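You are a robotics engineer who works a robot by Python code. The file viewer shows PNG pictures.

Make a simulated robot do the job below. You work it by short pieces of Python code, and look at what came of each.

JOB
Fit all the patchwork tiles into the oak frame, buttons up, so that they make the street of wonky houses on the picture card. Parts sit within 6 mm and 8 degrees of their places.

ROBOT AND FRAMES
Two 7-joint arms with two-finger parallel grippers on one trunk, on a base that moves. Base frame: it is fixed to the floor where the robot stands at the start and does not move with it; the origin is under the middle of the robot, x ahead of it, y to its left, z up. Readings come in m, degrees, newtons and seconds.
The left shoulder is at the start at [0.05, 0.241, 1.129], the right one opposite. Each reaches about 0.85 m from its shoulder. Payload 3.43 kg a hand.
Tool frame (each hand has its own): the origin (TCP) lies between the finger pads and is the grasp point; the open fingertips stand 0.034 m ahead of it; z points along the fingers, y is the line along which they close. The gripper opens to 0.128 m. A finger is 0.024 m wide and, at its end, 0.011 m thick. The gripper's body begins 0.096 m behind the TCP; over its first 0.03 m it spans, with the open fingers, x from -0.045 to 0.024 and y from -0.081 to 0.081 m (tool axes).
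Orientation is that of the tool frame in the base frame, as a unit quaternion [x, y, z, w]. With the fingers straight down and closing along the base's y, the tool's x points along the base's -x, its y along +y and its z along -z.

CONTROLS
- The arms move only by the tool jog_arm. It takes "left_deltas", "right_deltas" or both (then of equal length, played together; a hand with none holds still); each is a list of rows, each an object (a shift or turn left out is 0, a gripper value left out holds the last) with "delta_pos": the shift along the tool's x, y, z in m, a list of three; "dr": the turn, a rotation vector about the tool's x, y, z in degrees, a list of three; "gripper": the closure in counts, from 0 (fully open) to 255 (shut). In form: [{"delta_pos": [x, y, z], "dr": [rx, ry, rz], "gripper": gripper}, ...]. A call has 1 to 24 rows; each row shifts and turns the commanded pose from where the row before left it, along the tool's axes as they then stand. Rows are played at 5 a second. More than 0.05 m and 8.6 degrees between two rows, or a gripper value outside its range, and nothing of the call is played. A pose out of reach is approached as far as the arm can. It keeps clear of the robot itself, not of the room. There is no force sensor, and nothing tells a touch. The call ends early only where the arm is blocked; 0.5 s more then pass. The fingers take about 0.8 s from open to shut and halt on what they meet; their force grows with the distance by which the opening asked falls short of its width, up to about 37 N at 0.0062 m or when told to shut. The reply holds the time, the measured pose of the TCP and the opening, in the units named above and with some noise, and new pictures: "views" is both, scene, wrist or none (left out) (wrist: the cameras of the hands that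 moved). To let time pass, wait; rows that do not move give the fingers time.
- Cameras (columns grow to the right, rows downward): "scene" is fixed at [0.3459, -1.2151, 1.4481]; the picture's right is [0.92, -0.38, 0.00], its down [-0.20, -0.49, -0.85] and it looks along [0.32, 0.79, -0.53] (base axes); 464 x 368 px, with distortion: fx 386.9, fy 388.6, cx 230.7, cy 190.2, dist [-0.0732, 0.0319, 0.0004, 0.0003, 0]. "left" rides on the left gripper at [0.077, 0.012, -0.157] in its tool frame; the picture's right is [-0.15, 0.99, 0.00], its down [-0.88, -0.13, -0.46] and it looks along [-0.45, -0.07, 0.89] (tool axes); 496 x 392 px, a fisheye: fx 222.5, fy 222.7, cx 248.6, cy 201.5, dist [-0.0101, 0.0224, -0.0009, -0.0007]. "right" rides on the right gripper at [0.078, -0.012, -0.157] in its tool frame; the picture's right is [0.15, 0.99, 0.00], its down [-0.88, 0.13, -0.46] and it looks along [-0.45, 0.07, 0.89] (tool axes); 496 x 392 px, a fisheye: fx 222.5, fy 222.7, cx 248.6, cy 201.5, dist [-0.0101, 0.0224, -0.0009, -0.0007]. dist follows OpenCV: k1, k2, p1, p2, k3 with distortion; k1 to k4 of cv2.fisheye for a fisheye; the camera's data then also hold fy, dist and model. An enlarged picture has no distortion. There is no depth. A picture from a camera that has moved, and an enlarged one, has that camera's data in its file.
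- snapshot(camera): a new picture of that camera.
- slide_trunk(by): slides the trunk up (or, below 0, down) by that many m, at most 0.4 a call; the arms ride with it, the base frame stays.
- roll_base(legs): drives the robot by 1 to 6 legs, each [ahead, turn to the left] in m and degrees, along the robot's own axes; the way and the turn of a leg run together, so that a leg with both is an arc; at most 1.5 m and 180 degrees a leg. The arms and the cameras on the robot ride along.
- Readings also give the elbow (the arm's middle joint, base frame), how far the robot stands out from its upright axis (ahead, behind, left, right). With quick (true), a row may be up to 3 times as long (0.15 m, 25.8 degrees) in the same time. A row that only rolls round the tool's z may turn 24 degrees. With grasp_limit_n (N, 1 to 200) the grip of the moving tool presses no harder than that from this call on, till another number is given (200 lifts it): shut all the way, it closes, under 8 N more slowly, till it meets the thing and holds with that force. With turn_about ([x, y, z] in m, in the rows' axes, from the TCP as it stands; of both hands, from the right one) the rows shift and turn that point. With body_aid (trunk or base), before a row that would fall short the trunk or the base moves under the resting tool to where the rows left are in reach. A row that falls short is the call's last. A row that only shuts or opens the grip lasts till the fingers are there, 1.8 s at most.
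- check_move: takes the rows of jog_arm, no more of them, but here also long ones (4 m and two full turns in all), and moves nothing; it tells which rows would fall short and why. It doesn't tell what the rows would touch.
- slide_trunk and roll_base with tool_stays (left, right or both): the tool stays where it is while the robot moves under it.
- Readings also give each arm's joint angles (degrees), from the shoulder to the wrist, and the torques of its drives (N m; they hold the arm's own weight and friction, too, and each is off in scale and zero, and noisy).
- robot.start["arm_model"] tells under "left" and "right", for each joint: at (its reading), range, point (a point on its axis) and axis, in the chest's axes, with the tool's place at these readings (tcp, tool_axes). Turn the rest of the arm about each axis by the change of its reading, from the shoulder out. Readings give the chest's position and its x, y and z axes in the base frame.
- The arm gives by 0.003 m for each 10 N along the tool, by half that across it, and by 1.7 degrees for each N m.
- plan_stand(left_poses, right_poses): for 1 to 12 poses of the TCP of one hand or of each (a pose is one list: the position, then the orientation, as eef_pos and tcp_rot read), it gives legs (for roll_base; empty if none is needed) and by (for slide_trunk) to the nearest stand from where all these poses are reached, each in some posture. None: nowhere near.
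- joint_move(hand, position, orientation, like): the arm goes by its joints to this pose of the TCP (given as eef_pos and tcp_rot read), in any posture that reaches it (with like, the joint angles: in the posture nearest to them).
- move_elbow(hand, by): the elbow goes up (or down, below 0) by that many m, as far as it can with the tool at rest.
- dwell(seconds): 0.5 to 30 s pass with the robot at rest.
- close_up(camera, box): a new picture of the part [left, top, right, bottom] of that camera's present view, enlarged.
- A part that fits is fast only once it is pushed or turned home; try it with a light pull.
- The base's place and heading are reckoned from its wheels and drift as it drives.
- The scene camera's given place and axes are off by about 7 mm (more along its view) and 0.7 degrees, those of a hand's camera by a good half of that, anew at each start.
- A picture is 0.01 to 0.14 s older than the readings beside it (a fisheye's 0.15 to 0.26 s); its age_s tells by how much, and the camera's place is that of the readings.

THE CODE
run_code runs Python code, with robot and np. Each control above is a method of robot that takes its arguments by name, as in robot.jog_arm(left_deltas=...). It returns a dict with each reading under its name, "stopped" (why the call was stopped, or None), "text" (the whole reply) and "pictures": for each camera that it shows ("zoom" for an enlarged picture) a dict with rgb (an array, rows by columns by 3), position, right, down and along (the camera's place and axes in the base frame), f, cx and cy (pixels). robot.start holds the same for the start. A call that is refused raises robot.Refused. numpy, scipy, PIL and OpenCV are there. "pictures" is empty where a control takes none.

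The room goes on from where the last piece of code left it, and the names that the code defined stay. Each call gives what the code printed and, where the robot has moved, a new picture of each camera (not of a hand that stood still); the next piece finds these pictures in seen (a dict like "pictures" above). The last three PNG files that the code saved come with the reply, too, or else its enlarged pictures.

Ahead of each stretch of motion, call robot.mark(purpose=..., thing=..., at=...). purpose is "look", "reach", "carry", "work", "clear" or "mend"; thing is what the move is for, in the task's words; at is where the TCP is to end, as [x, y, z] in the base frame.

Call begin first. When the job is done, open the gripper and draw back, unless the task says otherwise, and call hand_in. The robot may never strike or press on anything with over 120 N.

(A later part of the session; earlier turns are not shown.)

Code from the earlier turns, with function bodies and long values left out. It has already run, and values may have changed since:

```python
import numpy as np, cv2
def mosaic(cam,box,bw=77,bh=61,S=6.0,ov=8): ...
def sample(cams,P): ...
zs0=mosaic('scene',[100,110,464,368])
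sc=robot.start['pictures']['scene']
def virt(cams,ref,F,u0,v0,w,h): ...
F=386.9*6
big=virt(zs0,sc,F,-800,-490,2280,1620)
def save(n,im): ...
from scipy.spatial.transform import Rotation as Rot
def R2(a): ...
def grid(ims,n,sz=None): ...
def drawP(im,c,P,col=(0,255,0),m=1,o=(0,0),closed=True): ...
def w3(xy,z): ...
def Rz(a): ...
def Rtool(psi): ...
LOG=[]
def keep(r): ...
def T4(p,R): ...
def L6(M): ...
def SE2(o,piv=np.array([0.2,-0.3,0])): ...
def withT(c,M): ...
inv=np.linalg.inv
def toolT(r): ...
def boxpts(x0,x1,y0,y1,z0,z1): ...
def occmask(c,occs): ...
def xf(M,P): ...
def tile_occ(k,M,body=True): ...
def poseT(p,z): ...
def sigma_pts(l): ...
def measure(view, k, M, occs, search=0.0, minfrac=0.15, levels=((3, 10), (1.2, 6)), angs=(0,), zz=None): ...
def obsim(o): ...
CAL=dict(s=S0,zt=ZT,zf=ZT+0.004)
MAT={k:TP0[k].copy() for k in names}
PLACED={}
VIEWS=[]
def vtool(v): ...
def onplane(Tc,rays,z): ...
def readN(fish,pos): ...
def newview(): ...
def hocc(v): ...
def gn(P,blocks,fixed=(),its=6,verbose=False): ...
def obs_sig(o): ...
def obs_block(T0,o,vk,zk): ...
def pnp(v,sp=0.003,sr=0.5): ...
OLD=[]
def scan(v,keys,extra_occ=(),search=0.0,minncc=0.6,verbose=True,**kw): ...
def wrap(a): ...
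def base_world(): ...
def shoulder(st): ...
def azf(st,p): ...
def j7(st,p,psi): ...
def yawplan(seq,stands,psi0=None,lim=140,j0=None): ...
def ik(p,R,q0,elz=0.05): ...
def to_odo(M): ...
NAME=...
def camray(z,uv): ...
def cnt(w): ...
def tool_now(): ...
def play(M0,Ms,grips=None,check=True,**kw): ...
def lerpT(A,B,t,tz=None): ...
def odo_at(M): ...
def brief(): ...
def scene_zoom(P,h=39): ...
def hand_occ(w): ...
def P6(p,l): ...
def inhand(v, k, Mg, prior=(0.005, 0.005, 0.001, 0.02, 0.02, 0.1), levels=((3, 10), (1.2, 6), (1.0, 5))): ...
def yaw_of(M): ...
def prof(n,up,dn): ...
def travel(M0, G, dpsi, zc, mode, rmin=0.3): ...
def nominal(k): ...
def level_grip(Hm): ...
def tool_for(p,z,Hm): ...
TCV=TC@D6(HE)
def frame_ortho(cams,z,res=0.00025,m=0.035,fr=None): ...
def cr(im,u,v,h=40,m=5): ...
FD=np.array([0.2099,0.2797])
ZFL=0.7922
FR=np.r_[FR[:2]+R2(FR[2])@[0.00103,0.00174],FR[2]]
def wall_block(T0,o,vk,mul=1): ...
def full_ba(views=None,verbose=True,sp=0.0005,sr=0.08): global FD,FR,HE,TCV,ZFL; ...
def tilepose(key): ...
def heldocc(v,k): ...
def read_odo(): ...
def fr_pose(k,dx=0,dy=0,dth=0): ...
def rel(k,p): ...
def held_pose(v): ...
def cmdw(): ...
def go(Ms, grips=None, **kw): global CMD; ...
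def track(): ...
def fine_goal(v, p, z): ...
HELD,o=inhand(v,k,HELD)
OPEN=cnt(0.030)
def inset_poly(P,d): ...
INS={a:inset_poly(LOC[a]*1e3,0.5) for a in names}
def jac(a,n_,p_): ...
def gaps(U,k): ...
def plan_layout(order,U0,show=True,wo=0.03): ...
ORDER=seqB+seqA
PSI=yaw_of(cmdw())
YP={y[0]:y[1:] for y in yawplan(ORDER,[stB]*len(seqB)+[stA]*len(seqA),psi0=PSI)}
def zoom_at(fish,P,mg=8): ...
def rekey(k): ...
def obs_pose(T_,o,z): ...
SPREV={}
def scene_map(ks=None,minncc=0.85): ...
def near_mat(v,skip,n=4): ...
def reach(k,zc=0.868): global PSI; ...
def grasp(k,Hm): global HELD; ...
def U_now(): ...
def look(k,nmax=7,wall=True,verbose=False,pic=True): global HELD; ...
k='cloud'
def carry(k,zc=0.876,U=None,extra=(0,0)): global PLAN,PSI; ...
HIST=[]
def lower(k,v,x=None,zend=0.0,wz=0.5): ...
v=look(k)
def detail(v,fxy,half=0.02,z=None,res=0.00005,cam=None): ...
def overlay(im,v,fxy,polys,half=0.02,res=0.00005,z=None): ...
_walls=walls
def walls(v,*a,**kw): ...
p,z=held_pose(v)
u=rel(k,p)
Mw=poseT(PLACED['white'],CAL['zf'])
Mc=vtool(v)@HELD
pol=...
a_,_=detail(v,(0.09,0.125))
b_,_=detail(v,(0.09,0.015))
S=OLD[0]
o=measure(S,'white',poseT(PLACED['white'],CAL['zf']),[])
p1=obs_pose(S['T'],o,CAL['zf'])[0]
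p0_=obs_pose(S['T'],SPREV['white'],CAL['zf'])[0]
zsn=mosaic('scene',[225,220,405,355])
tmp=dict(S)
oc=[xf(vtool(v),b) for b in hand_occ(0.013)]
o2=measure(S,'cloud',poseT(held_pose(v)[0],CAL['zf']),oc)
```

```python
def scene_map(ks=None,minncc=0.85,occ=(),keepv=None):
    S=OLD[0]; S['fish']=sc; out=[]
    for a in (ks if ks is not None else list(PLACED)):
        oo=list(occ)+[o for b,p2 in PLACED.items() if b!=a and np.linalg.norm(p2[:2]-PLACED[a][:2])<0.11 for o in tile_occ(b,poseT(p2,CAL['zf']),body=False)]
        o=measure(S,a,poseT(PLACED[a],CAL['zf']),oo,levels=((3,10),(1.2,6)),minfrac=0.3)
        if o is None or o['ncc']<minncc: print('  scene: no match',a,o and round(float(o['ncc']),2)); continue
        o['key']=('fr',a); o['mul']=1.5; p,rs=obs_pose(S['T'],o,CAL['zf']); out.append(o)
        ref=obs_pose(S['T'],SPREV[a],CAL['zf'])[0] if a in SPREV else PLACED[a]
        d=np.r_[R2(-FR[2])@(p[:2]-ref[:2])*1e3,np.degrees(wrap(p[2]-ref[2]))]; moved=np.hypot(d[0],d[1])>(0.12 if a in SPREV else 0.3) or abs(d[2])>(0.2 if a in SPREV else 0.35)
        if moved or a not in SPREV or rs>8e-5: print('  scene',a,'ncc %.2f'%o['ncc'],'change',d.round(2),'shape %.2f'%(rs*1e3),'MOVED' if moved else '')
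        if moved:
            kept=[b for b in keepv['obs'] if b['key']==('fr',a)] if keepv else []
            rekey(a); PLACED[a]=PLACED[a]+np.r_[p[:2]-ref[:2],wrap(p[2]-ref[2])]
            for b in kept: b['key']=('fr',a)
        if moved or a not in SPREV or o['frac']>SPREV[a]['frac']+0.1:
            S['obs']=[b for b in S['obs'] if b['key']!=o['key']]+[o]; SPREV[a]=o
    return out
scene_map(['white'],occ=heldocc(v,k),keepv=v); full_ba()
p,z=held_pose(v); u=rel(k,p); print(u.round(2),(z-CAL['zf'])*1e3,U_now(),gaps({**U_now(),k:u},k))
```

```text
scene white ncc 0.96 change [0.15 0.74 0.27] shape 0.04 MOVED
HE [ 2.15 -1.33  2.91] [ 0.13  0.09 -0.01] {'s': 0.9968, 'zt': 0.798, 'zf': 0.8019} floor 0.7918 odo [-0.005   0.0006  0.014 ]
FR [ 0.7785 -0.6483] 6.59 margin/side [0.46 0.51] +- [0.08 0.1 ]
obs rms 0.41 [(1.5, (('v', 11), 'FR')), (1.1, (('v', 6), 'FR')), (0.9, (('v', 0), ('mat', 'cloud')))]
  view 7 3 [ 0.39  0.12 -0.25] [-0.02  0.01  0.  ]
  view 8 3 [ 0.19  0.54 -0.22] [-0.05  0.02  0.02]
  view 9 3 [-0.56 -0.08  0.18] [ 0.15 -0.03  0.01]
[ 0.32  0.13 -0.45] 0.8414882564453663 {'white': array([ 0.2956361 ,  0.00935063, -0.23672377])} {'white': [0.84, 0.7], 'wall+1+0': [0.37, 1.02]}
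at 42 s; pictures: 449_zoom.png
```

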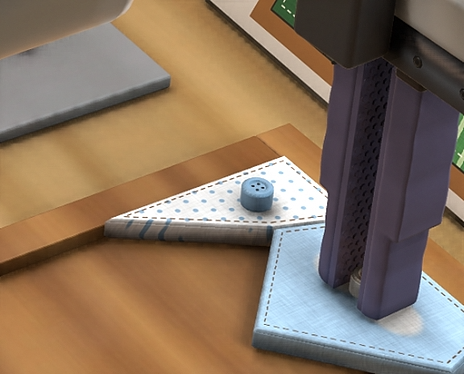

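```python
def release(k,v):
    p,z=held_pose(v); PLACED[k]=p; HIST.append((k,rel(k,p),z-CAL['zf']))
    robot.mark(purpose='clear',thing=NAME[k],at=odo_at(T4(cmdw()[:3,3]+[0,0,0.03],np.eye(3))))
    keep(robot.jog_arm(right_deltas=[{'gripper':OPEN}])); print('release',k,'w',LOG[-1]['right_width'],'torques',LOG[-1]['right_joint torques'])
    w=newview(); w['T']=v['T'].copy(); keys=[o['key'] for o in v['obs'] if o['key'][0]!='old']
    scan(w,keys[:5],verbose=False,minncc=0.85); pnp(w,0.001,0.15); ob=scan(w,[('fr',k)],verbose=False,search=0.002); full_ba(verbose=False)
    u=rel(k,PLACED[k]); print('  lies at',u.round(2),'shift',(u-HIST[-1][1]).round(2),'ncc %.2f'%ob[0]['ncc'],'affine',(ob[0]['p'][3:]-[CAL['s']-1,0,0]).round(3),'gaps',{a:min(g) for a,g in gaps(U_now(),k).items()})
    return np.abs(u-HIST[-1][1]).max()<0.8 and ob[0]['ncc']>0.85
def fetch(kk):
    global k,v
    k=kk; ok,Hm=reach(k)
    if not ok: print('NOT closing'); return False
    ok,o=grasp(k,Hm)
    if not ok: print('bad grasp'); save('b.png',obsim(o)); return False
    print('  map',{a:u.round(2).tolist() for a,u in list(U_now().items())[-4:]})
    carry(k); v=look(k); return True
if release(k,v): fetch('bstripe')
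```

```text
release cloud w 0.0306 torques [-3.62, -3.6, 6.32, 1.16, 0.02, 0.03, -0.02]
Traceback (most recent call last):
  File "code50", line 18, in <module>
    if release(k,v): fetch('bstripe')
       ~~~~~~~^^^^^
  File "code50", line 8, in release
    u=rel(k,PLACED[k]); print('  lies at',u.round(2),'shift',(u-HIST[-1][1]).round(2),'ncc %.2f'%ob[0]['ncc'],'affine',(ob[0]['p'][3:]-[CAL['s']-1,0,0]).round(3),'gaps',{a:min(g) for a,g in gaps(U_now(),k).items()})
                                                                                                 ~~^^^
IndexError: list index out of range
at 43 s; pictures: scene, right, 453_zoom.png, 454_zoom.png, 455_zoom.png
```

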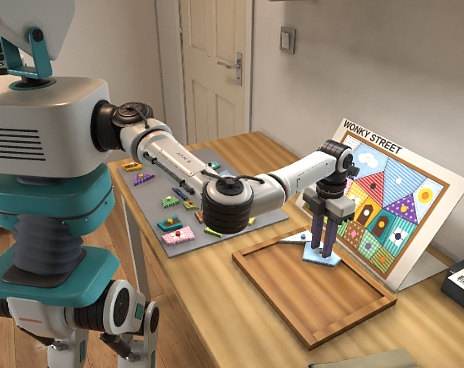

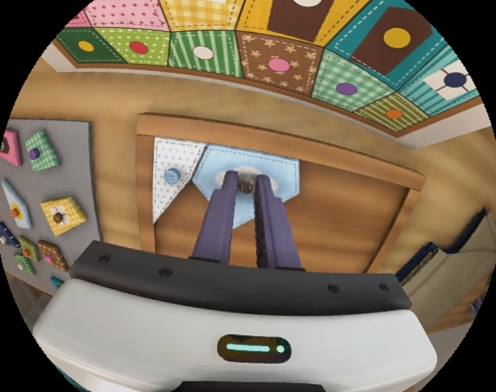

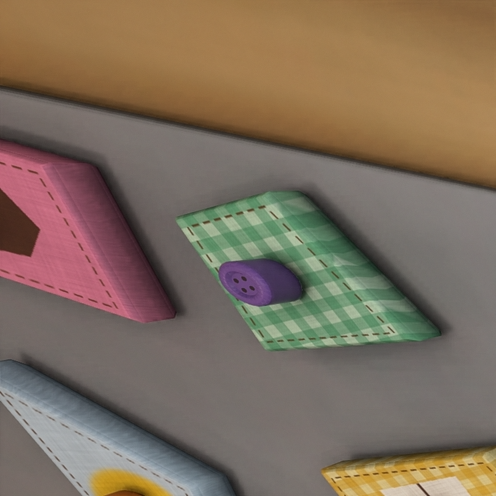

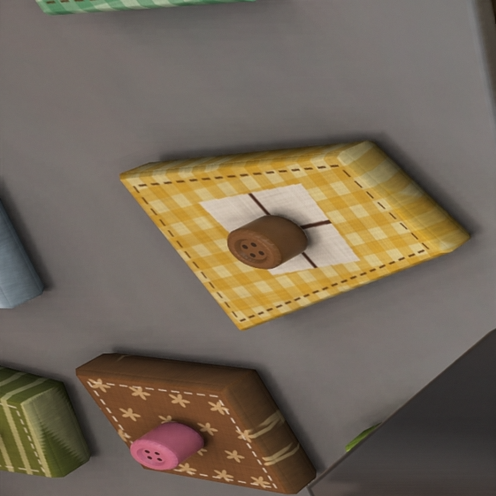

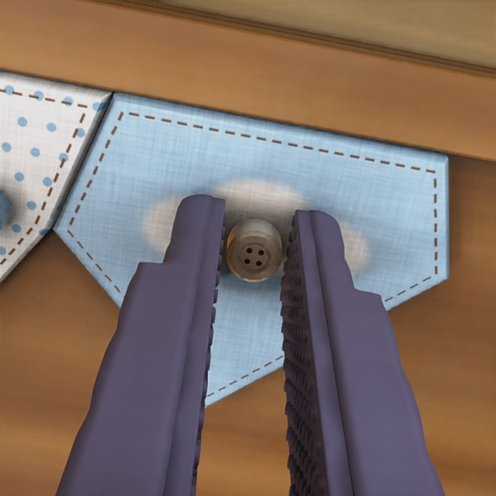

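```python
def release(k,v):
    p,z=held_pose(v); PLACED[k]=p; HIST.append((k,rel(k,p),z-CAL['zf']))
    robot.mark(purpose='clear',thing=NAME[k],at=odo_at(T4(cmdw()[:3,3]+[0,0,0.03],np.eye(3))))
    keep(robot.jog_arm(right_deltas=[{'gripper':OPEN}])); print('release',k,'w',LOG[-1]['right_width'],'torques',LOG[-1]['right_joint torques'])
    return LOG[-1]['right_width']>0.025
fetch('bstripe')
```

```text
reach bstripe 16 rows
t 46.4 tcp [0.7696, -0.1436, 0.8342] w 0.0306 q [99.7, 69.4, -112.6, 104.1, -89.8, 76.3, 23.2] elbow [0.7598, -0.4327, 1.141] chest z 1.1281
  read-cmd [ 0.65 -1.38 -0.67] [-0.2  -0.01  0.09]
  button in tool [ 1.3 -1.5 37.4] [0.97, 0.99]
  width 0.0129 torques [10.42, -1.36, 6.14, -0.11, -0.02, 0.02, -0.04]
in hand bstripe ncc 0.98 frac 0.47 pos [ 1.26 -0.21 36.33] tilt [-0.08  0.02] moved [0.21 0.   0.24] [-0.01  0.06 -0.07] sd [0.   0.01 0.02] [0.03 0.02 0.01]
  scene cloud ncc 0.95 change [-0.07 -0.21 -0.05] shape 0.05 
  map {'white': [0.26, -0.02, -0.24], 'cloud': [0.12, -0.05, -0.49]}
  bstripe  [ 0.41  0.01 -0.04 -1.44 -1.54] final 0.55 drop 1.97
carry bstripe 16 rows
t 52.0 tcp [0.8526, -0.7016, 0.8628] w 0.0129 q [100.6, 134.5, -93.5, 76.9, -98.2, 92.2, -69.5] elbow [0.5508, -0.6906, 1.0893] chest z 1.1272
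  read-cmd [0.89 0.16 1.61] [-0.03 -0.12  0.07]
in hand bstripe ncc 0.99 frac 0.49 pos [ 1.38 -0.2  42.1 ] tilt [-1.67  0.06] moved [ 0.06  0.1  -5.77] [ 1.45 -0.66  1.56] sd [0.   0.01 0.02] [0.02 0.02 0.  ]
  refs [('cloud', 0.02), ('white', 0.01)] walls 2
  tile at [-1.43 -1.32  1.53] z 18.51 gaps {'cloud': 0.35, 'wall+1+0': 1.09} torques [-4.95, -2.57, 6.1, 0.92, 0.03, 0.04, -0.01]
at 52 s; pictures: scene, right, a.png
```

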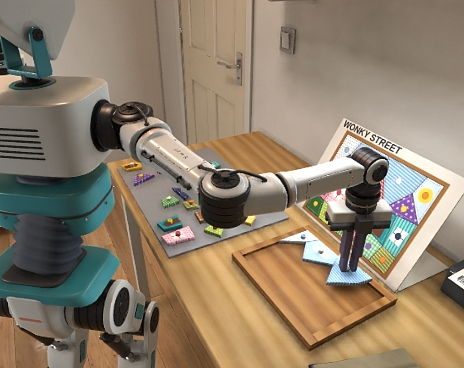

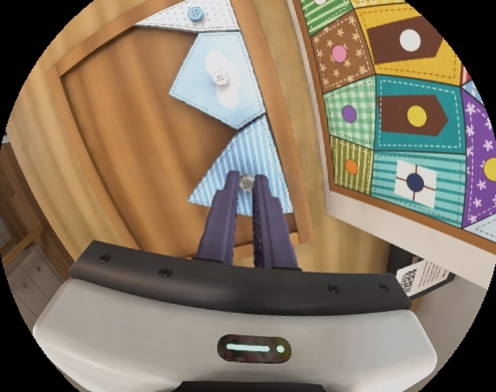

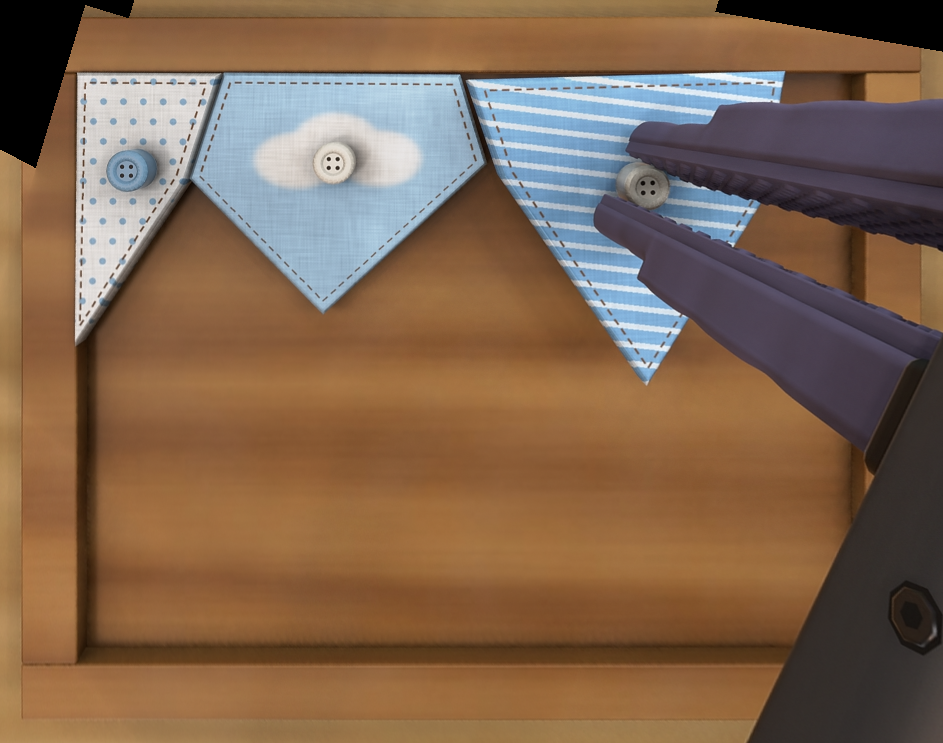

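```python
for r in LOG[-14:]: print(r['time'],r['right_width'],r['right_eef_pos'],r['stopped'],[l for l in r['text'].split('\n') if not any(l.startswith(p) for p in('time','left','right_','trunk','robot x','stands','chest'))])
c=scene_zoom(xf(vtool(v),np.array([0,0,0.034])),30); save('a.png',cv2.resize(c['rgb'],None,fx=2,fy=2,interpolation=cv2.INTER_CUBIC))
f=withT(robot.snapshot(camera='right')['pictures']['right'],TCV); z=zoom_at(f,np.array([[0,0,0.03]]),30); save('b.png',cv2.resize(z['rgb'],None,fx=2,fy=2,interpolation=cv2.INTER_CUBIC))
```

```text
27.0 0.013 [0.8386, -0.5339, 0.8368] None ["right joints allow a turn about the tool's z of: [300.0, -50.0]"]
27.5 0.013 [0.8385, -0.5339, 0.8369] None []
28.3 0.0295 [0.8395, -0.5335, 0.8383] None ["right joints allow a turn about the tool's z of: [300.0, -50.0]"]
32.6 0.0298 [0.7256, 0.0684, 0.835] None ["right joints allow a turn about the tool's z of: [270.0, -80.0]"]
34.1 0.0129 [0.7256, 0.0686, 0.8349] None ["right joints allow a turn about the tool's z of: [270.0, -80.0]"]
39.4 0.0129 [0.8454, -0.6051, 0.8598] None ["right joints allow a turn about the tool's z of: [170.0, -180.0]"]
39.9 0.0129 [0.8454, -0.6053, 0.8597] None []
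41.7 0.0129 [0.8476, -0.6024, 0.8396] None ["right joints allow a turn about the tool's z of: [170.0, -180.0]"]
42.2 0.0129 [0.8476, -0.6026, 0.8396] None []
42.7 0.0306 [0.8476, -0.6026, 0.8396] None ["right joints allow a turn about the tool's z of: [170.0, -180.0]"]
46.4 0.0306 [0.7696, -0.1436, 0.8342] None ["right joints allow a turn about the tool's z of: [140.0, -190.0]"]
47.9 0.0129 [0.7697, -0.1437, 0.8341] None ["right joints allow a turn about the tool's z of: [140.0, -190.0]"]
51.5 0.0129 [0.8524, -0.702, 0.8629] None ["right joints allow a turn about the tool's z of: [250.0, -100.0]"]
52.0 0.0129 [0.8526, -0.7016, 0.8628] None []
at 52 s; pictures: a.png, b.png
```

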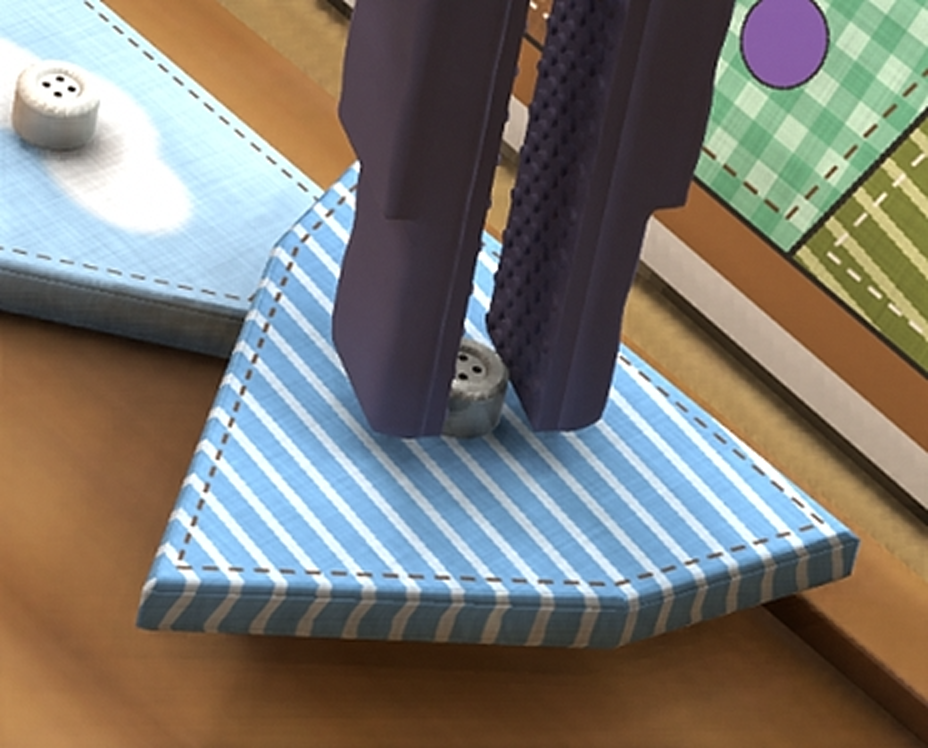

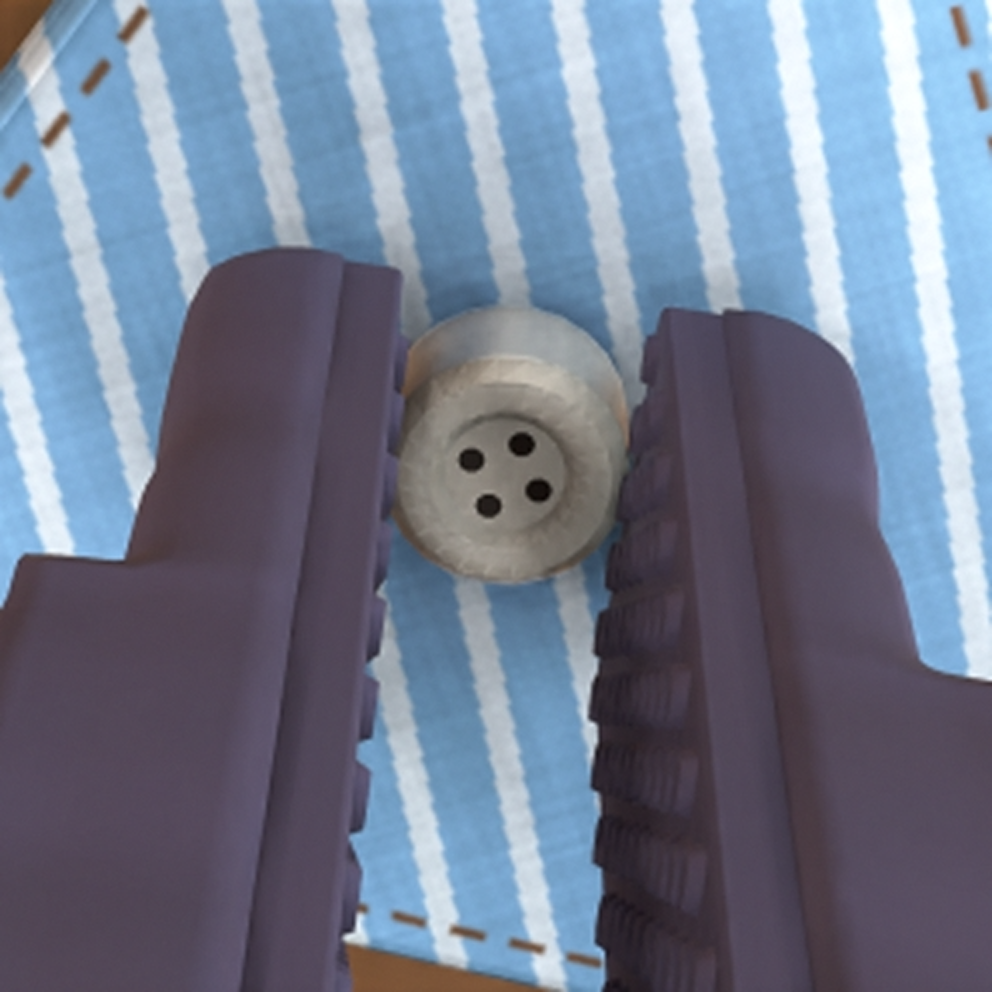

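```python
def fine_goal(v,p,z,level=False):
    q,zq=held_pose(v); c=np.r_[q[:2],zq]; R=Rz(wrap(p[2]-q[2]))
    if level:
        n=(vtool(v)@HELD)[:3,2]; R=R@Rot.from_rotvec(np.cross(n,[0,0,1])).as_matrix()
    return T4(np.r_[p[:2],z]-R@c,R)@cmdw()
def lower(k,v,x=None,zend=0.0,wz=0.7):
    x=PLAN[k] if x is None else x; M0=cmdw(); q,zq=held_pose(v); zc=(M0@HELD)[2,3]; dz=wz*(zq-zc)
    lv=np.degrees(np.linalg.norm((vtool(v)@HELD)[:2,2]))>1.0
    D=lambda z:fine_goal(v,fr_pose(k,x[0]+x[3],x[1]+x[4],x[2]),CAL['zf']+z+dz,lv); Fi=fine_goal(v,fr_pose(k,*x[:3]),CAL['zf']+zend+dz,lv)
    h=zq-CAL['zf']
    Ms=[lerpT(M0,D(h-0.002),0.8,1),D(max(0.0135,h-0.007)),D(0.011),D(0.0075),D(0.004),lerpT(D(0.004),Fi,0.35,0.4),lerpT(D(0.004),Fi,0.7,0.7),lerpT(D(0.004),Fi,0.92,0.9),Fi]
    go(Ms); keep(robot.dwell(seconds=0.5)); print('lower',k,'aim',np.round(x[:3],2)); track()
def nbrs(k): return [a for a in gaps({**U_now(),k:np.zeros(3)},k) if a in PLACED]
def seat_look(k):
    M=cmdw(); scene_map(nbrs(k),occ=[xf(M,b) for b in hand_occ(0.013)]+[xf(M,boxpts(-0.02,0.02,-0.03,0.03,-0.1,0.035))]+tile_occ(k,M@HELD,False)); return look(k)
lower(k,v); v=seat_look(k)
```

```text
lower bstripe aim [ 0.41  0.01 -0.04]
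  read-cmd [-0.96 -0.56  0.59] [-0.15 -0.05  0.12]
in hand bstripe ncc 0.99 frac 0.49 pos [ 1.38 -0.23 41.96] tilt [-1.72  0.06] moved [-0.02  0.01  0.15] [ 0.04 -0.03 -0.02] sd [0.   0.01 0.02] [0.02 0.02 0.  ]
  refs [('cloud', 0.01), ('white', 0.01)] walls 2
  tile at [ 0.43 -0.35  0.01] z 0.26 gaps {'cloud': 1.27, 'wall+1+0': 0.56} torques [-4.48, -3.63, 5.62, 1.34, 0.48, -0.2, -0.03]
at 54 s; pictures: scene, right, a.png
```

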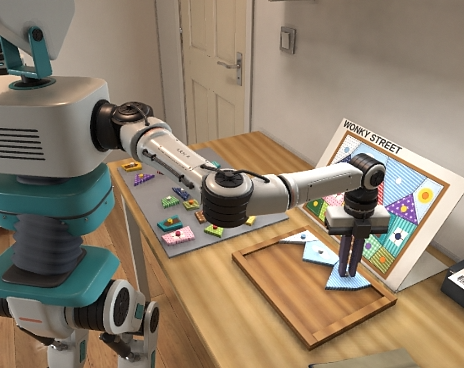

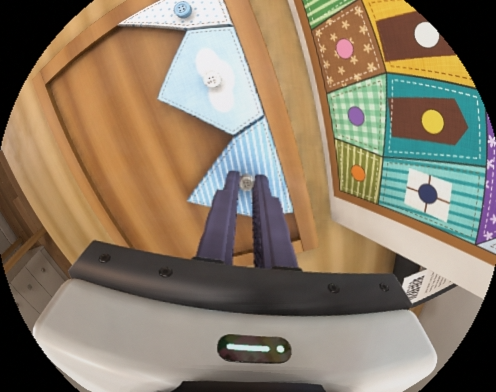

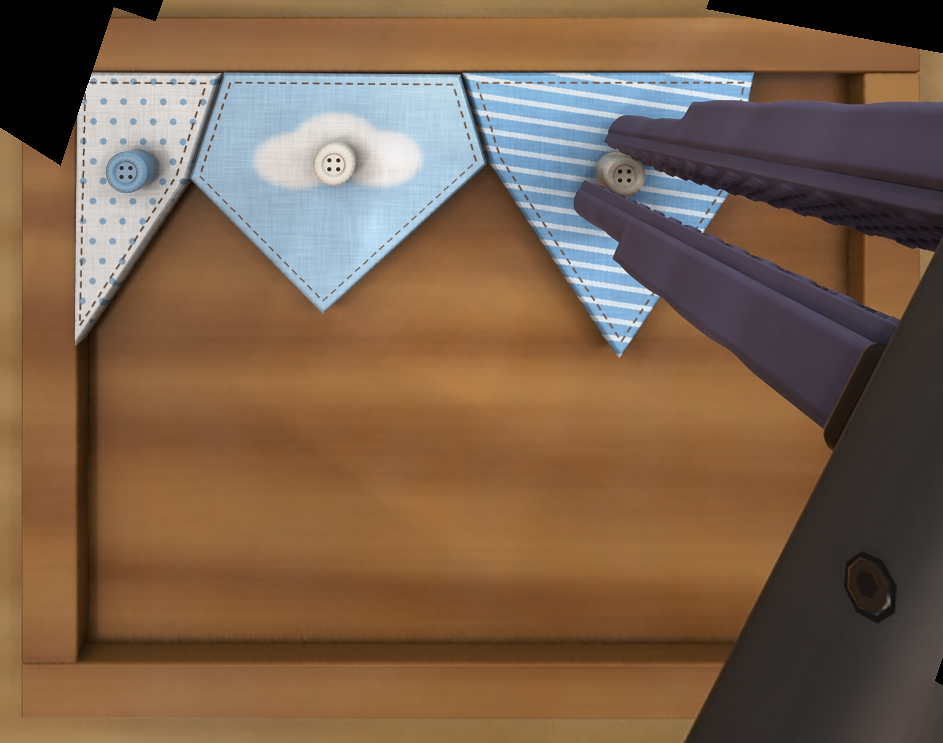

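```python
S=OLD[0]; pan=[]
for a in ('pdoor','mint','ywin','sun','lime','brown'):
    o=measure(S,a,poseT(MAT[a],CAL['zt']),[]); p=obs_pose(S['T'],o,CAL['zt'])[0]; print(a,round(float(o['ncc']),2),((p-MAT[a])[:2]*1e3).round(2),np.degrees(wrap(p[2]-MAT[a][2])).round(2))
zc_=mosaic('scene',[295,115,440,240]); b2=virt(zc_,sc,F,-800,-490,2280,1620)
A_=big['rgb'][40:760,1200:2000]; B_=b2['rgb'][40:760,1200:2000]
save('a.png',np.hstack([B_,np.clip(np.abs(A_.astype(int)-B_)*3,0,255).astype(np.uint8)]))
print(cv2.phaseCorrelate(np.float32(A_[0:400,250:700].mean(2)),np.float32(B_[0:400,250:700].mean(2))))
```

```text
pdoor -0.01 [-4.69 -4.8 ] -2.73
mint 0.03 [-0.29  0.28] -0.95
ywin 0.21 [0.26 0.59] -0.43
sun 0.01 [ 1.4  -2.33] 2.12
lime 0.87 [-0.07 -0.09] -0.02
brown 0.66 [0.05 0.  ] 0.07
((-0.10587373426000113, -0.1278000441035374), 0.5821667623731825)
at 54 s; pictures: a.png
```

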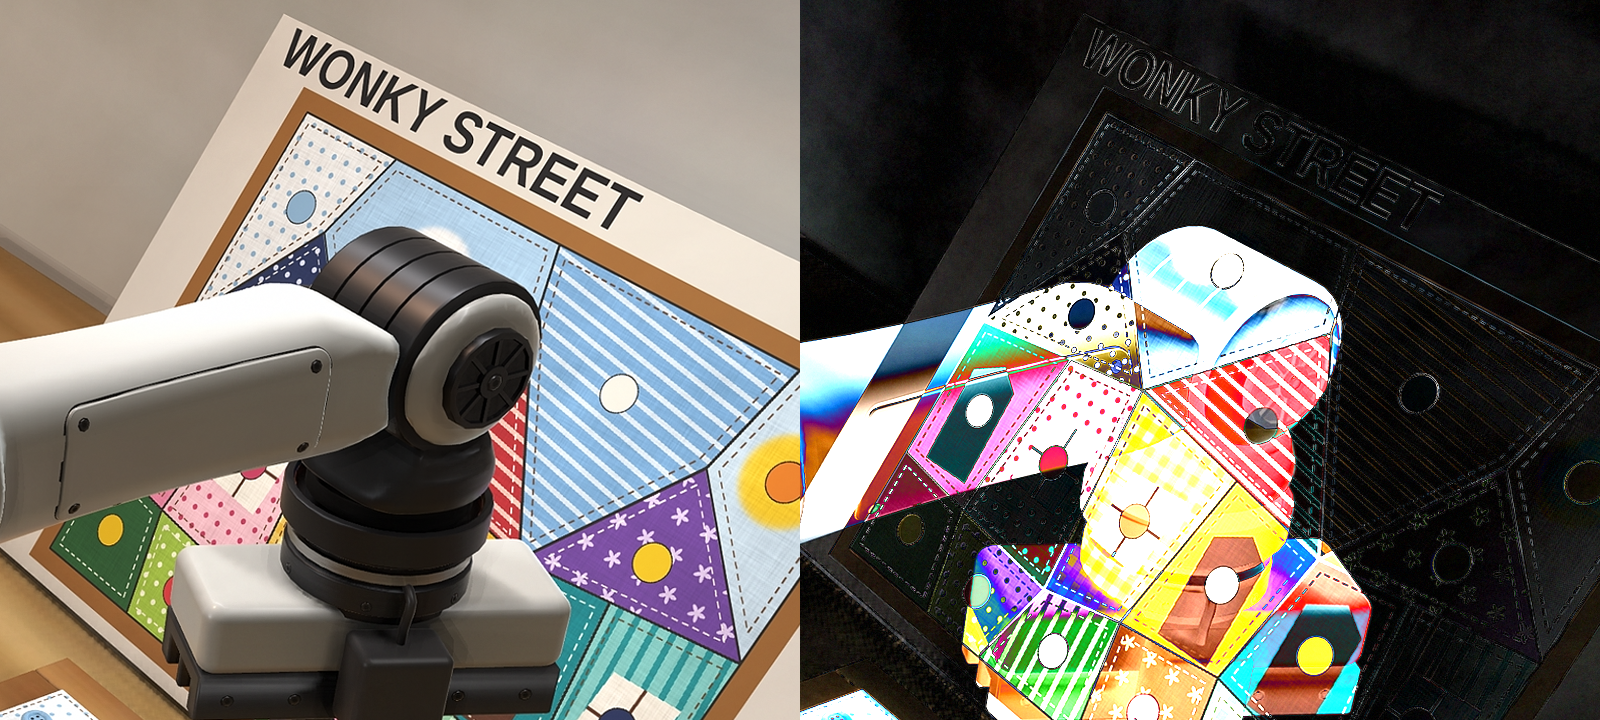

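```python
release(k,v); k='sun'; ok,Hm=reach(k,zc=0.872); print(ok)
w=newview(); VIEWS.pop(); scan(w,[('mat',a) for a in ('sun','olive','navy')],verbose=False); pnp(w); scan(w,[('mat',a) for a in ('sun','pdoor','mint','ywin','olive','navy','brown','twin')])
for a in ('pdoor','mint','ywin','lime','twin'):
    o=measure(S,a,poseT(MAT[a],CAL['zt']),[]); p=obs_pose(S['T'],o,CAL['zt'])[0]; print(a,round(float(o['ncc']),2),((p-MAT[a])[:2]*1e3).round(2),np.degrees(wrap(p[2]-MAT[a][2])).round(2))
ob=scene_map(); save('a.png',grid([obsim(o) for o in ob],3))
```

```text
release bstripe w 0.03 torques [-4.76, -2.31, 6.11, 0.87, -0.01, 0.05, -0.06]
reach sun 17 rows
t 58.9 tcp [0.7061, -0.2547, 0.8351] w 0.03 q [97.0, 92.0, -110.5, 130.1, -99.0, 80.1, -56.9] elbow [0.721, -0.5487, 1.1246] chest z 1.1319
  read-cmd [ 1.5  -1.36  0.16] [-0.16 -0.11 -0.05]
  button in tool [ 1.1 -0.  42.4] [0.96, 0.99, 0.99]
False
   ('mat', 'sun') ncc 0.96 frac 0.54 [0.14 0.  ] -0.0 [-0.001 -0.     0.   ]
   ('mat', 'pdoor') ncc 0.59 frac 0.17 [ 0.21 -0.52] -0.07 [-0.009  0.007  0.   ]
   ('mat', 'ywin') ncc 0.90 frac 0.75 [-0.01  0.18] 0.02 [ 0.002  0.002 -0.001]
   ('mat', 'olive') ncc 0.99 frac 0.83 [-0.   -0.02] -0.05 [-0.001  0.001  0.001]
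   ('mat', 'navy') ncc 0.99 frac 0.85 [ 0.06 -0.02] -0.08 [ 0.    -0.001  0.   ]
   ('mat', 'brown') ncc 0.99 frac 0.84 [-0.04 -0.06] -0.02 [-0.001  0.     0.   ]
   ('mat', 'twin') ncc 0.99 frac 0.83 [0.36 0.68] -0.14 [-0.007 -0.001 -0.001]
pdoor 0.95 [0.07 0.03] 0.01
mint 0.95 [-0.15 -0.05] 0.01
ywin 0.95 [0.06 0.16] 0.0
lime 0.97 [-0.05 -0.07] 0.01
twin 0.56 [0.13 0.45] 0.18
  scene bstripe ncc 0.98 change [ 0.18  0.08 -0.01] shape 0.04
at 59 s; pictures: scene, right, a.png
```

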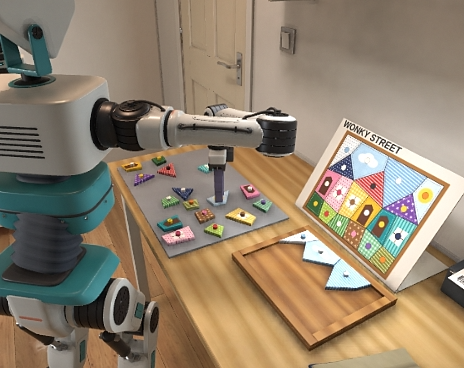

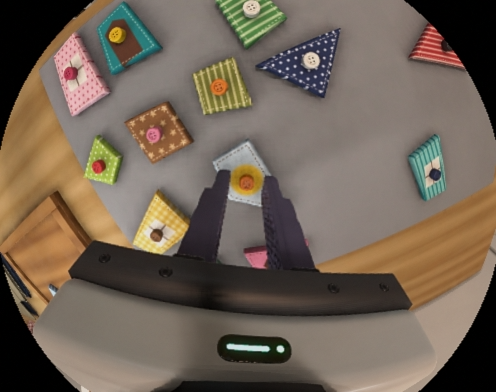

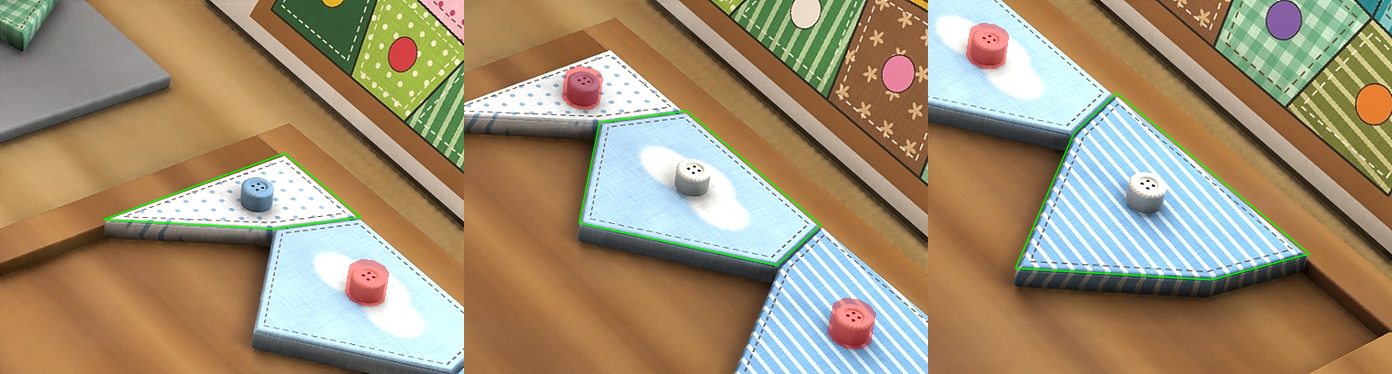

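```python
def reach(k,zc=0.870):
    global PSI
    psi=YP[k][0]; M0=cmdw(); G=T4(np.r_[MAT[k][:2],CAL['zt']+0.034+0.0027],Rtool(np.radians(psi)))
    dpsi=psi-PSI; dpsi+=np.degrees(wrap(np.radians(psi-yaw_of(M0)-dpsi))); Ms=travel(M0,G,dpsi,zc,'reach')
    robot.mark(purpose='reach',thing=NAME[k],at=odo_at(G)); go(Ms); PSI=psi; print('reach',k,len(Ms),'rows'); brief(); track()
    v=newview(); VIEWS.pop(); ob=scan(v,[('mat',k)],search=0.005,verbose=False); pnp(v); scan(v,[('mat',k)]+near_mat(v,k,2),verbose=False); pnp(v)
    Hm=inv(vtool(v))@poseT(MAT[k],CAL['zt']); h=LOG[-1]['right_eef_pos'][2]-CAL['zt']; print('  button in tool',(Hm[:3,3]*1e3).round(1),'by reading z %.1f'%(h*1e3),[round(float(o['ncc']),2) for o in v['obs']])
    return abs(Hm[0,3])<0.004 and abs(Hm[1,3])<0.004 and 0.0348<h<0.0395 and len(ob)>0,Hm
def grasp(k,Hm):
    global HELD
    keep(robot.jog_arm(right_deltas=[{'gripper':255}],grasp_limit_n=200)); w=LOG[-1]['right_width']; print('  width',w,'took',round(LOG[-1]['time']-LOG[-2]['time'],1))
    v=newview(); scan(v,near_mat(v,k),verbose=False); pnp(v); Hg=inv(vtool(v))@poseT(MAT[k],CAL['zt']); Hg[1,3]=-0.0003
    HELD,o=inhand(v,k,Hg,prior=(0.005,0.005,0.0003,0.005,0.005,0.1)); 
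    if len(v['obs'])<2: VIEWS.pop()
    scene_map(); full_ba(verbose=False)
    return 0.010<w<0.015,o
ok,o=grasp(k,Hm); save('b.png',obsim(o))
if ok: carry(k,zc=0.880); v=look(k)
```

```text
width 0.0122 took 0.8
in hand sun ncc 0.98 frac 0.34 pos [ 2.15 -0.28 35.96] tilt [-0.14  0.07] moved [ 0.08 -0.1   0.54] [ 0.09 -0.12  0.06] sd [0.01 0.01 0.05] [0.09 0.05 0.02]
  sun      [ 0.24 -0.37 -0.04 -3.82  0.58] final 0.70 drop 1.28
carry sun 24 rows
t 65.4 tcp [0.8553, -0.7659, 0.8619] w 0.0122 q [102.9, 131.3, -91.0, 60.2, -101.8, 93.2, 20.2] elbow [0.5678, -0.6792, 1.0847] chest z 1.1259
  read-cmd [-1.26  0.13  0.95] [-0.08 -0.06  0.34]
in hand sun ncc 0.98 frac 0.34 pos [ 2.16 -0.22 35.89] tilt [-0.2   0.01] moved [-0.03 -0.05  0.07] [-0.08 -0.01  0.05] sd [0.01 0.02 0.06] [0.1  0.05 0.02]
  refs [('bstripe', 0.01)] walls 0
  tile at [-4.12  0.01  0.34] z 23.37 gaps {'bstripe': 1.45, 'wall+1+0': 4.99, 'wall+0-1': 0.77} torques [-6.38, -3.33, 5.41, 1.11, 0.0, 0.06, -0.07]
at 65 s; pictures: scene, right, b.png, a.png
```

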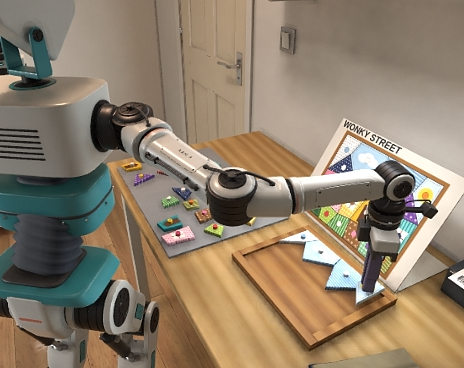

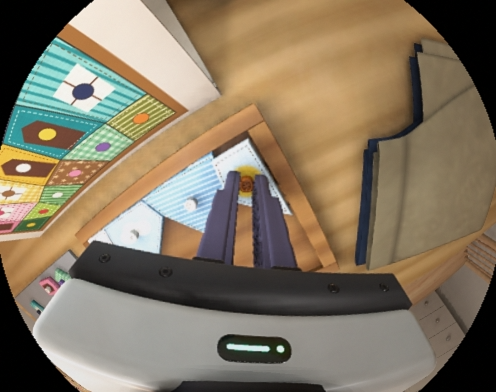

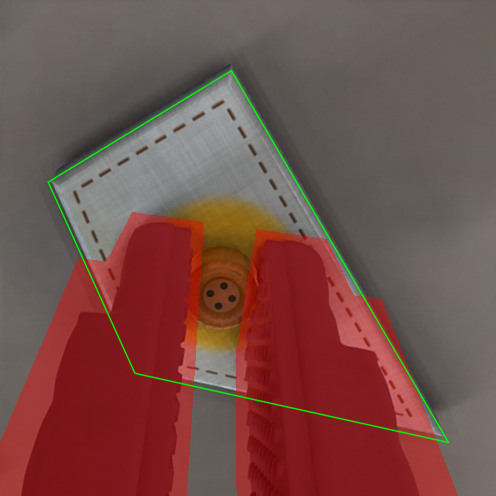

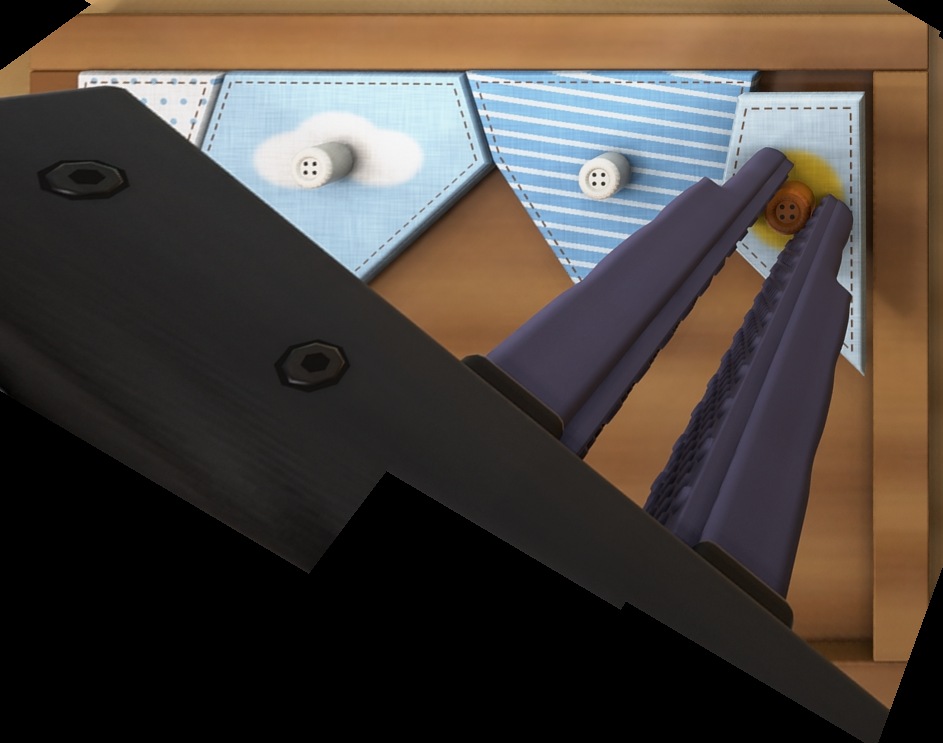

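```python
_inhand=inhand
def inhand(v,k,Mg,**kw):
    M,o=_inhand(v,k,Mg,**kw); d=M[:3,3]-TCV[:3,3]; M=M.copy(); M[:3,3]+=d/d[2]*0.0004; return M,o
d=HELD[:3,3]-TCV[:3,3]; HELD[:3,3]+=d/d[2]*0.0004
def lower(k,v,x=None,zend=0.0003,wz=0.6):
    x=(PLAN[k] if x is None else x).copy(); M0=cmdw(); q,zq=held_pose(v); zc=(M0@HELD)[2,3]; dz=wz*(zq-zc)
    ty=np.degrees(wrap(np.radians(yaw_of(vtool(v))-yaw_of(M0)))); aim=x[:3].copy(); x[2]+=0.6*ty
    e1=vtool(v)[:3,3]-M0[:3,3]
    lv=np.degrees(np.linalg.norm((vtool(v)@HELD)[:2,2]))>1.0
    D=lambda z:fine_goal(v,fr_pose(k,x[0]+x[3],x[1]+x[4],x[2]),CAL['zf']+z-dz*0+ (zq-zc)*(1-wz),lv); Fz=lambda z:fine_goal(v,fr_pose(k,*x[:3]),CAL['zf']+z+(zq-zc)*(1-wz),lv)
    h=zq-CAL['zf']
    Ms=[lerpT(M0,D(h-0.003),0.8,1),D(max(0.0145,h-0.009)),D(0.0112),D(0.0078),D(0.0045),lerpT(D(0.003),Fz(0.003),0.4),lerpT(D(0.002),Fz(0.002),0.8),Fz(zend+0.0008),Fz(zend)]
    go(Ms); keep(robot.dwell(seconds=0.5)); print('lower',k,'aim',np.round(aim,2),'hover err',(e1*1e3).round(2),round(ty,2)); track()
def seat_look(k):
    M=cmdw(); scene_map(nbrs(k),occ=[xf(M,b) for b in hand_occ(0.013)]+[xf(M,boxpts(-0.02,0.02,-0.03,0.03,-0.1,0.035))]+tile_occ(k,M@HELD,False)); v=look(k)
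    print('  seat err',((vtool(v)[:3,3]-cmdw()[:3,3])*1e3).round(2),round(np.degrees(wrap(np.radians(yaw_of(vtool(v))-yaw_of(cmdw())))),2)); return v
p,z=held_pose(v); print(rel(k,p).round(2),PLAN[k].round(2))
lower(k,v); v=seat_look(k)
```

```text
[-4.25  0.1   0.34] [ 0.24 -0.37 -0.04 -3.82  0.58]
lower sun aim [ 0.24 -0.37 -0.04] hover err [-0.67 -0.07  0.43] 0.32
  read-cmd [-0.59  0.83 -0.65] [-0.12 -0.11 -0.01]
in hand sun ncc 0.98 frac 0.34 pos [ 2.2  -0.26 35.82] tilt [-0.19  0.03] moved [ 0.2  -0.08  0.46] [ 0.02 -0.    0.01] sd [0.01 0.02 0.06] [0.1  0.05 0.02]
  refs [('bstripe', 0.01)] walls 0
  tile at [ 0.2  -0.42 -0.16] z -0.61 gaps {'bstripe': 1.2, 'wall+1+0': 0.75, 'wall+0-1': 0.57} torques [-5.69, -4.73, 5.23, 1.4, 0.02, -0.04, -0.02]
  seat err [-0.72  0.01 -0.62] 0.01
at 68 s; pictures: scene, right, a.png
```

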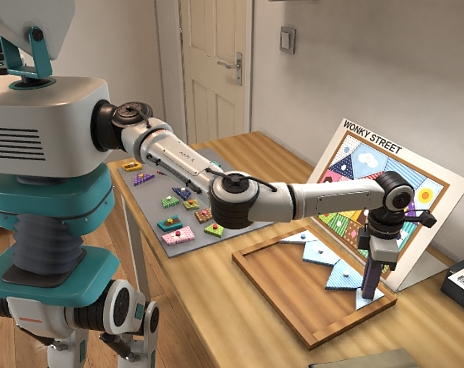

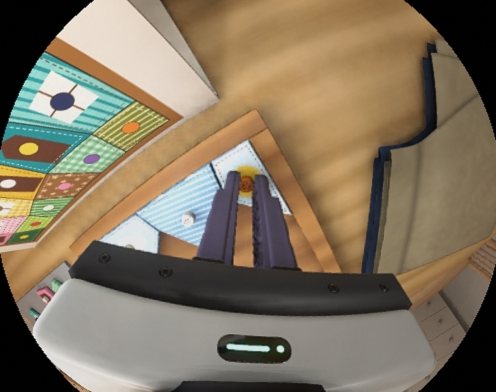

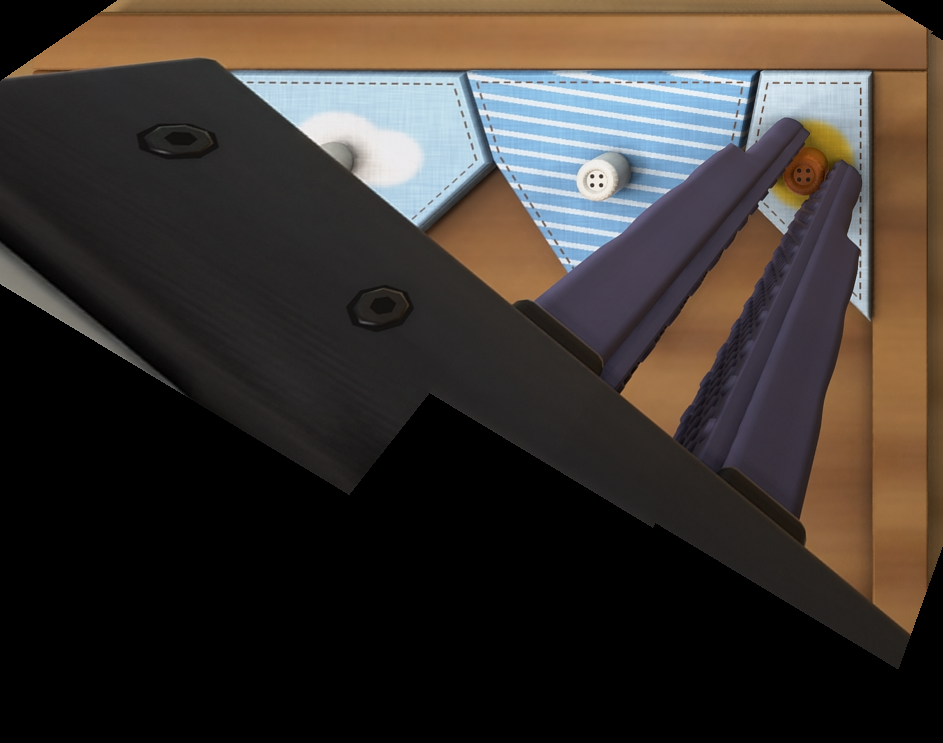

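```python
def fetch(kk):
    global k,v
    k=kk; ok,Hm=reach(k)
    if not ok: print('NOT closing'); return False
    ok,o=grasp(k,Hm)
    if not ok: print('bad grasp'); save('b.png',obsim(o)); return False
    print('  map',{a:u.round(2).tolist() for a,u in list(U_now().items())[-4:]})
    carry(k,zc=0.878); v=look(k); return True
if release(k,v): fetch('navy')
```

```text
release sun w 0.0302 torques [-5.87, -4.58, 5.09, 1.54, 0.0, 0.03, -0.02]
reach navy 21 rows
t 73.4 tcp [0.6158, -0.1701, 0.8353] w 0.0302 q [100.6, 66.3, -115.0, 132.5, -97.2, 76.2, 55.4] elbow [0.7629, -0.4215, 1.1471] chest z 1.1286
  read-cmd [ 1.76 -0.71  0.35] [-0.24 -0.01 -0.03]
  button in tool [-0.4 -2.1 37.5] by reading z 37.0 [0.97, 0.99]
  width 0.0127 took 0.7
in hand navy ncc 0.97 frac 0.42 pos [-0.1  -1.93 37.03] tilt [-0.03 -0.  ] moved [-1.49  0.65 -0.16] [-0.25 -0.07  0.03] sd [0.01 0.02 0.06] [0.06 0.08 0.02]
  scene sun ncc 0.97 change [ 0.2  -0.64  0.04] shape 0.03 MOVED
  map {'white': [0.32, -0.03, -0.25], 'cloud': [0.16, -0.01, -0.5], 'bstripe': [0.61, -0.26, -0.0], 'sun': [0.39, -1.07, -0.12]}
  navy     [ 0.59  0.33 -0.25 -2.08 -0.63] final 0.65 drop 1.83
carry navy 14 rows
t 77.9 tcp [0.8019, -0.5587, 0.8623] w 0.0127 q [102.9, 138.3, -97.2, 109.3, -98.7, 94.3, -40.2] elbow [0.5292, -0.6908, 1.0786] chest z 1.1288
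  read-cmd [ 1.82 -0.41 -0.38] [ 0.11 -0.15 -0.07]
in hand navy ncc 0.99 frac 0.41 pos [ 0.03 -0.01 36.46] tilt [-0.53 -1.18] moved [ 1.84 -0.55  0.97] [-0.06 -1.28  0.06] sd [0.01 0.02 0.04] [0.04 0.06 0.01]
  refs [('white', 0.0), ('cloud', 0.03), ('bstripe', 0.06), ('ywin', 0.04), ('lime', 0.02)] walls 1
  tile at [ 2.42 -1.99 -0.45] z 23.03 gaps {'white': 1.4, 'cloud': -1.95, 'wall+0+1': 3.43} torques [-4.29, -2.67, 6.1, 0.92, 0.08, -0.06, -0.06]
at 78 s; pictures: scene, right, a.png
```

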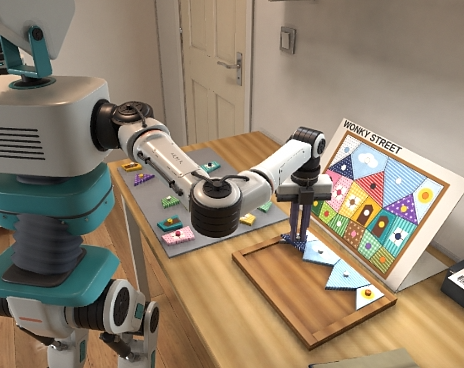

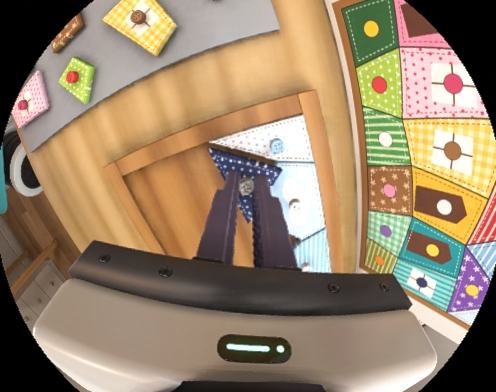

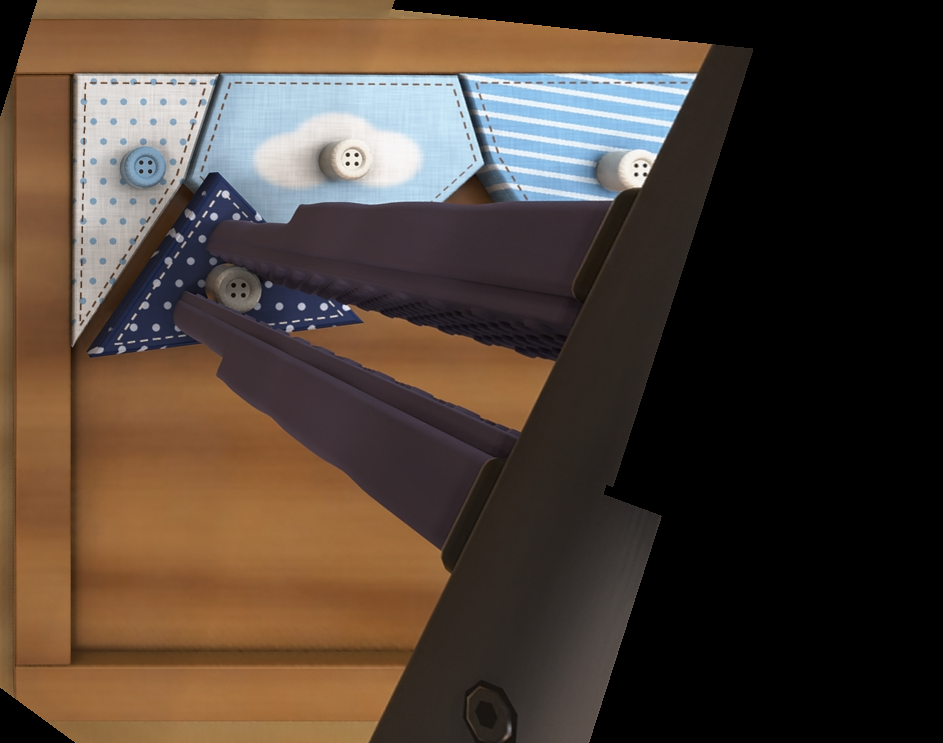

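```python
Hg=level_grip(HELD); H2,o=inhand(v,k,Hg,prior=(0.005,0.005,0.0004,0.008,0.008,0.1)); print((H2[:3,3]*1e3).round(2))
H3,o3=inhand(v,k,Hg,prior=(0.005,0.005,0.0004,0.0003,0.0003,0.1)); print((H3[:3,3]*1e3).round(2))
c=scene_zoom(xf(vtool(v),np.array([0,0,0.034])),30); im=cv2.resize(c['rgb'],None,fx=2,fy=2,interpolation=cv2.INTER_CUBIC)
drawP(im,c,xf(vtool(v)@HELD,w3(INS[k][0]*1e-3,-0.001)),m=2);drawP(im,c,xf(vtool(v)@HELD,w3(INS[k][0]*1e-3,-0.010)),(255,0,0),m=2); save('a.png',im)
save('b.png',cv2.resize(obsim(o),None,fx=2,fy=2,interpolation=cv2.INTER_CUBIC))
```

```text
in hand navy ncc 0.99 frac 0.40 pos [-0.04 -0.04 36.73] tilt [-0.53 -1.17] moved [-0.    0.11  0.13] [-0.03 -1.28 -0.02] sd [0.01 0.02 0.04] [0.04 0.06 0.01]
[-0.21 -0.02 37.13]
in hand navy ncc 0.98 frac 0.40 pos [-0.14 -0.02 36.97] tilt [-0.03 -0.03] moved [-0.03  0.01 -0.11] [ 0.01 -0.04 -0.16] sd [0.01 0.02 0.05] [0.02 0.02 0.01]
[-0.3   0.   37.37]
at 78 s; pictures: a.png, b.png
```

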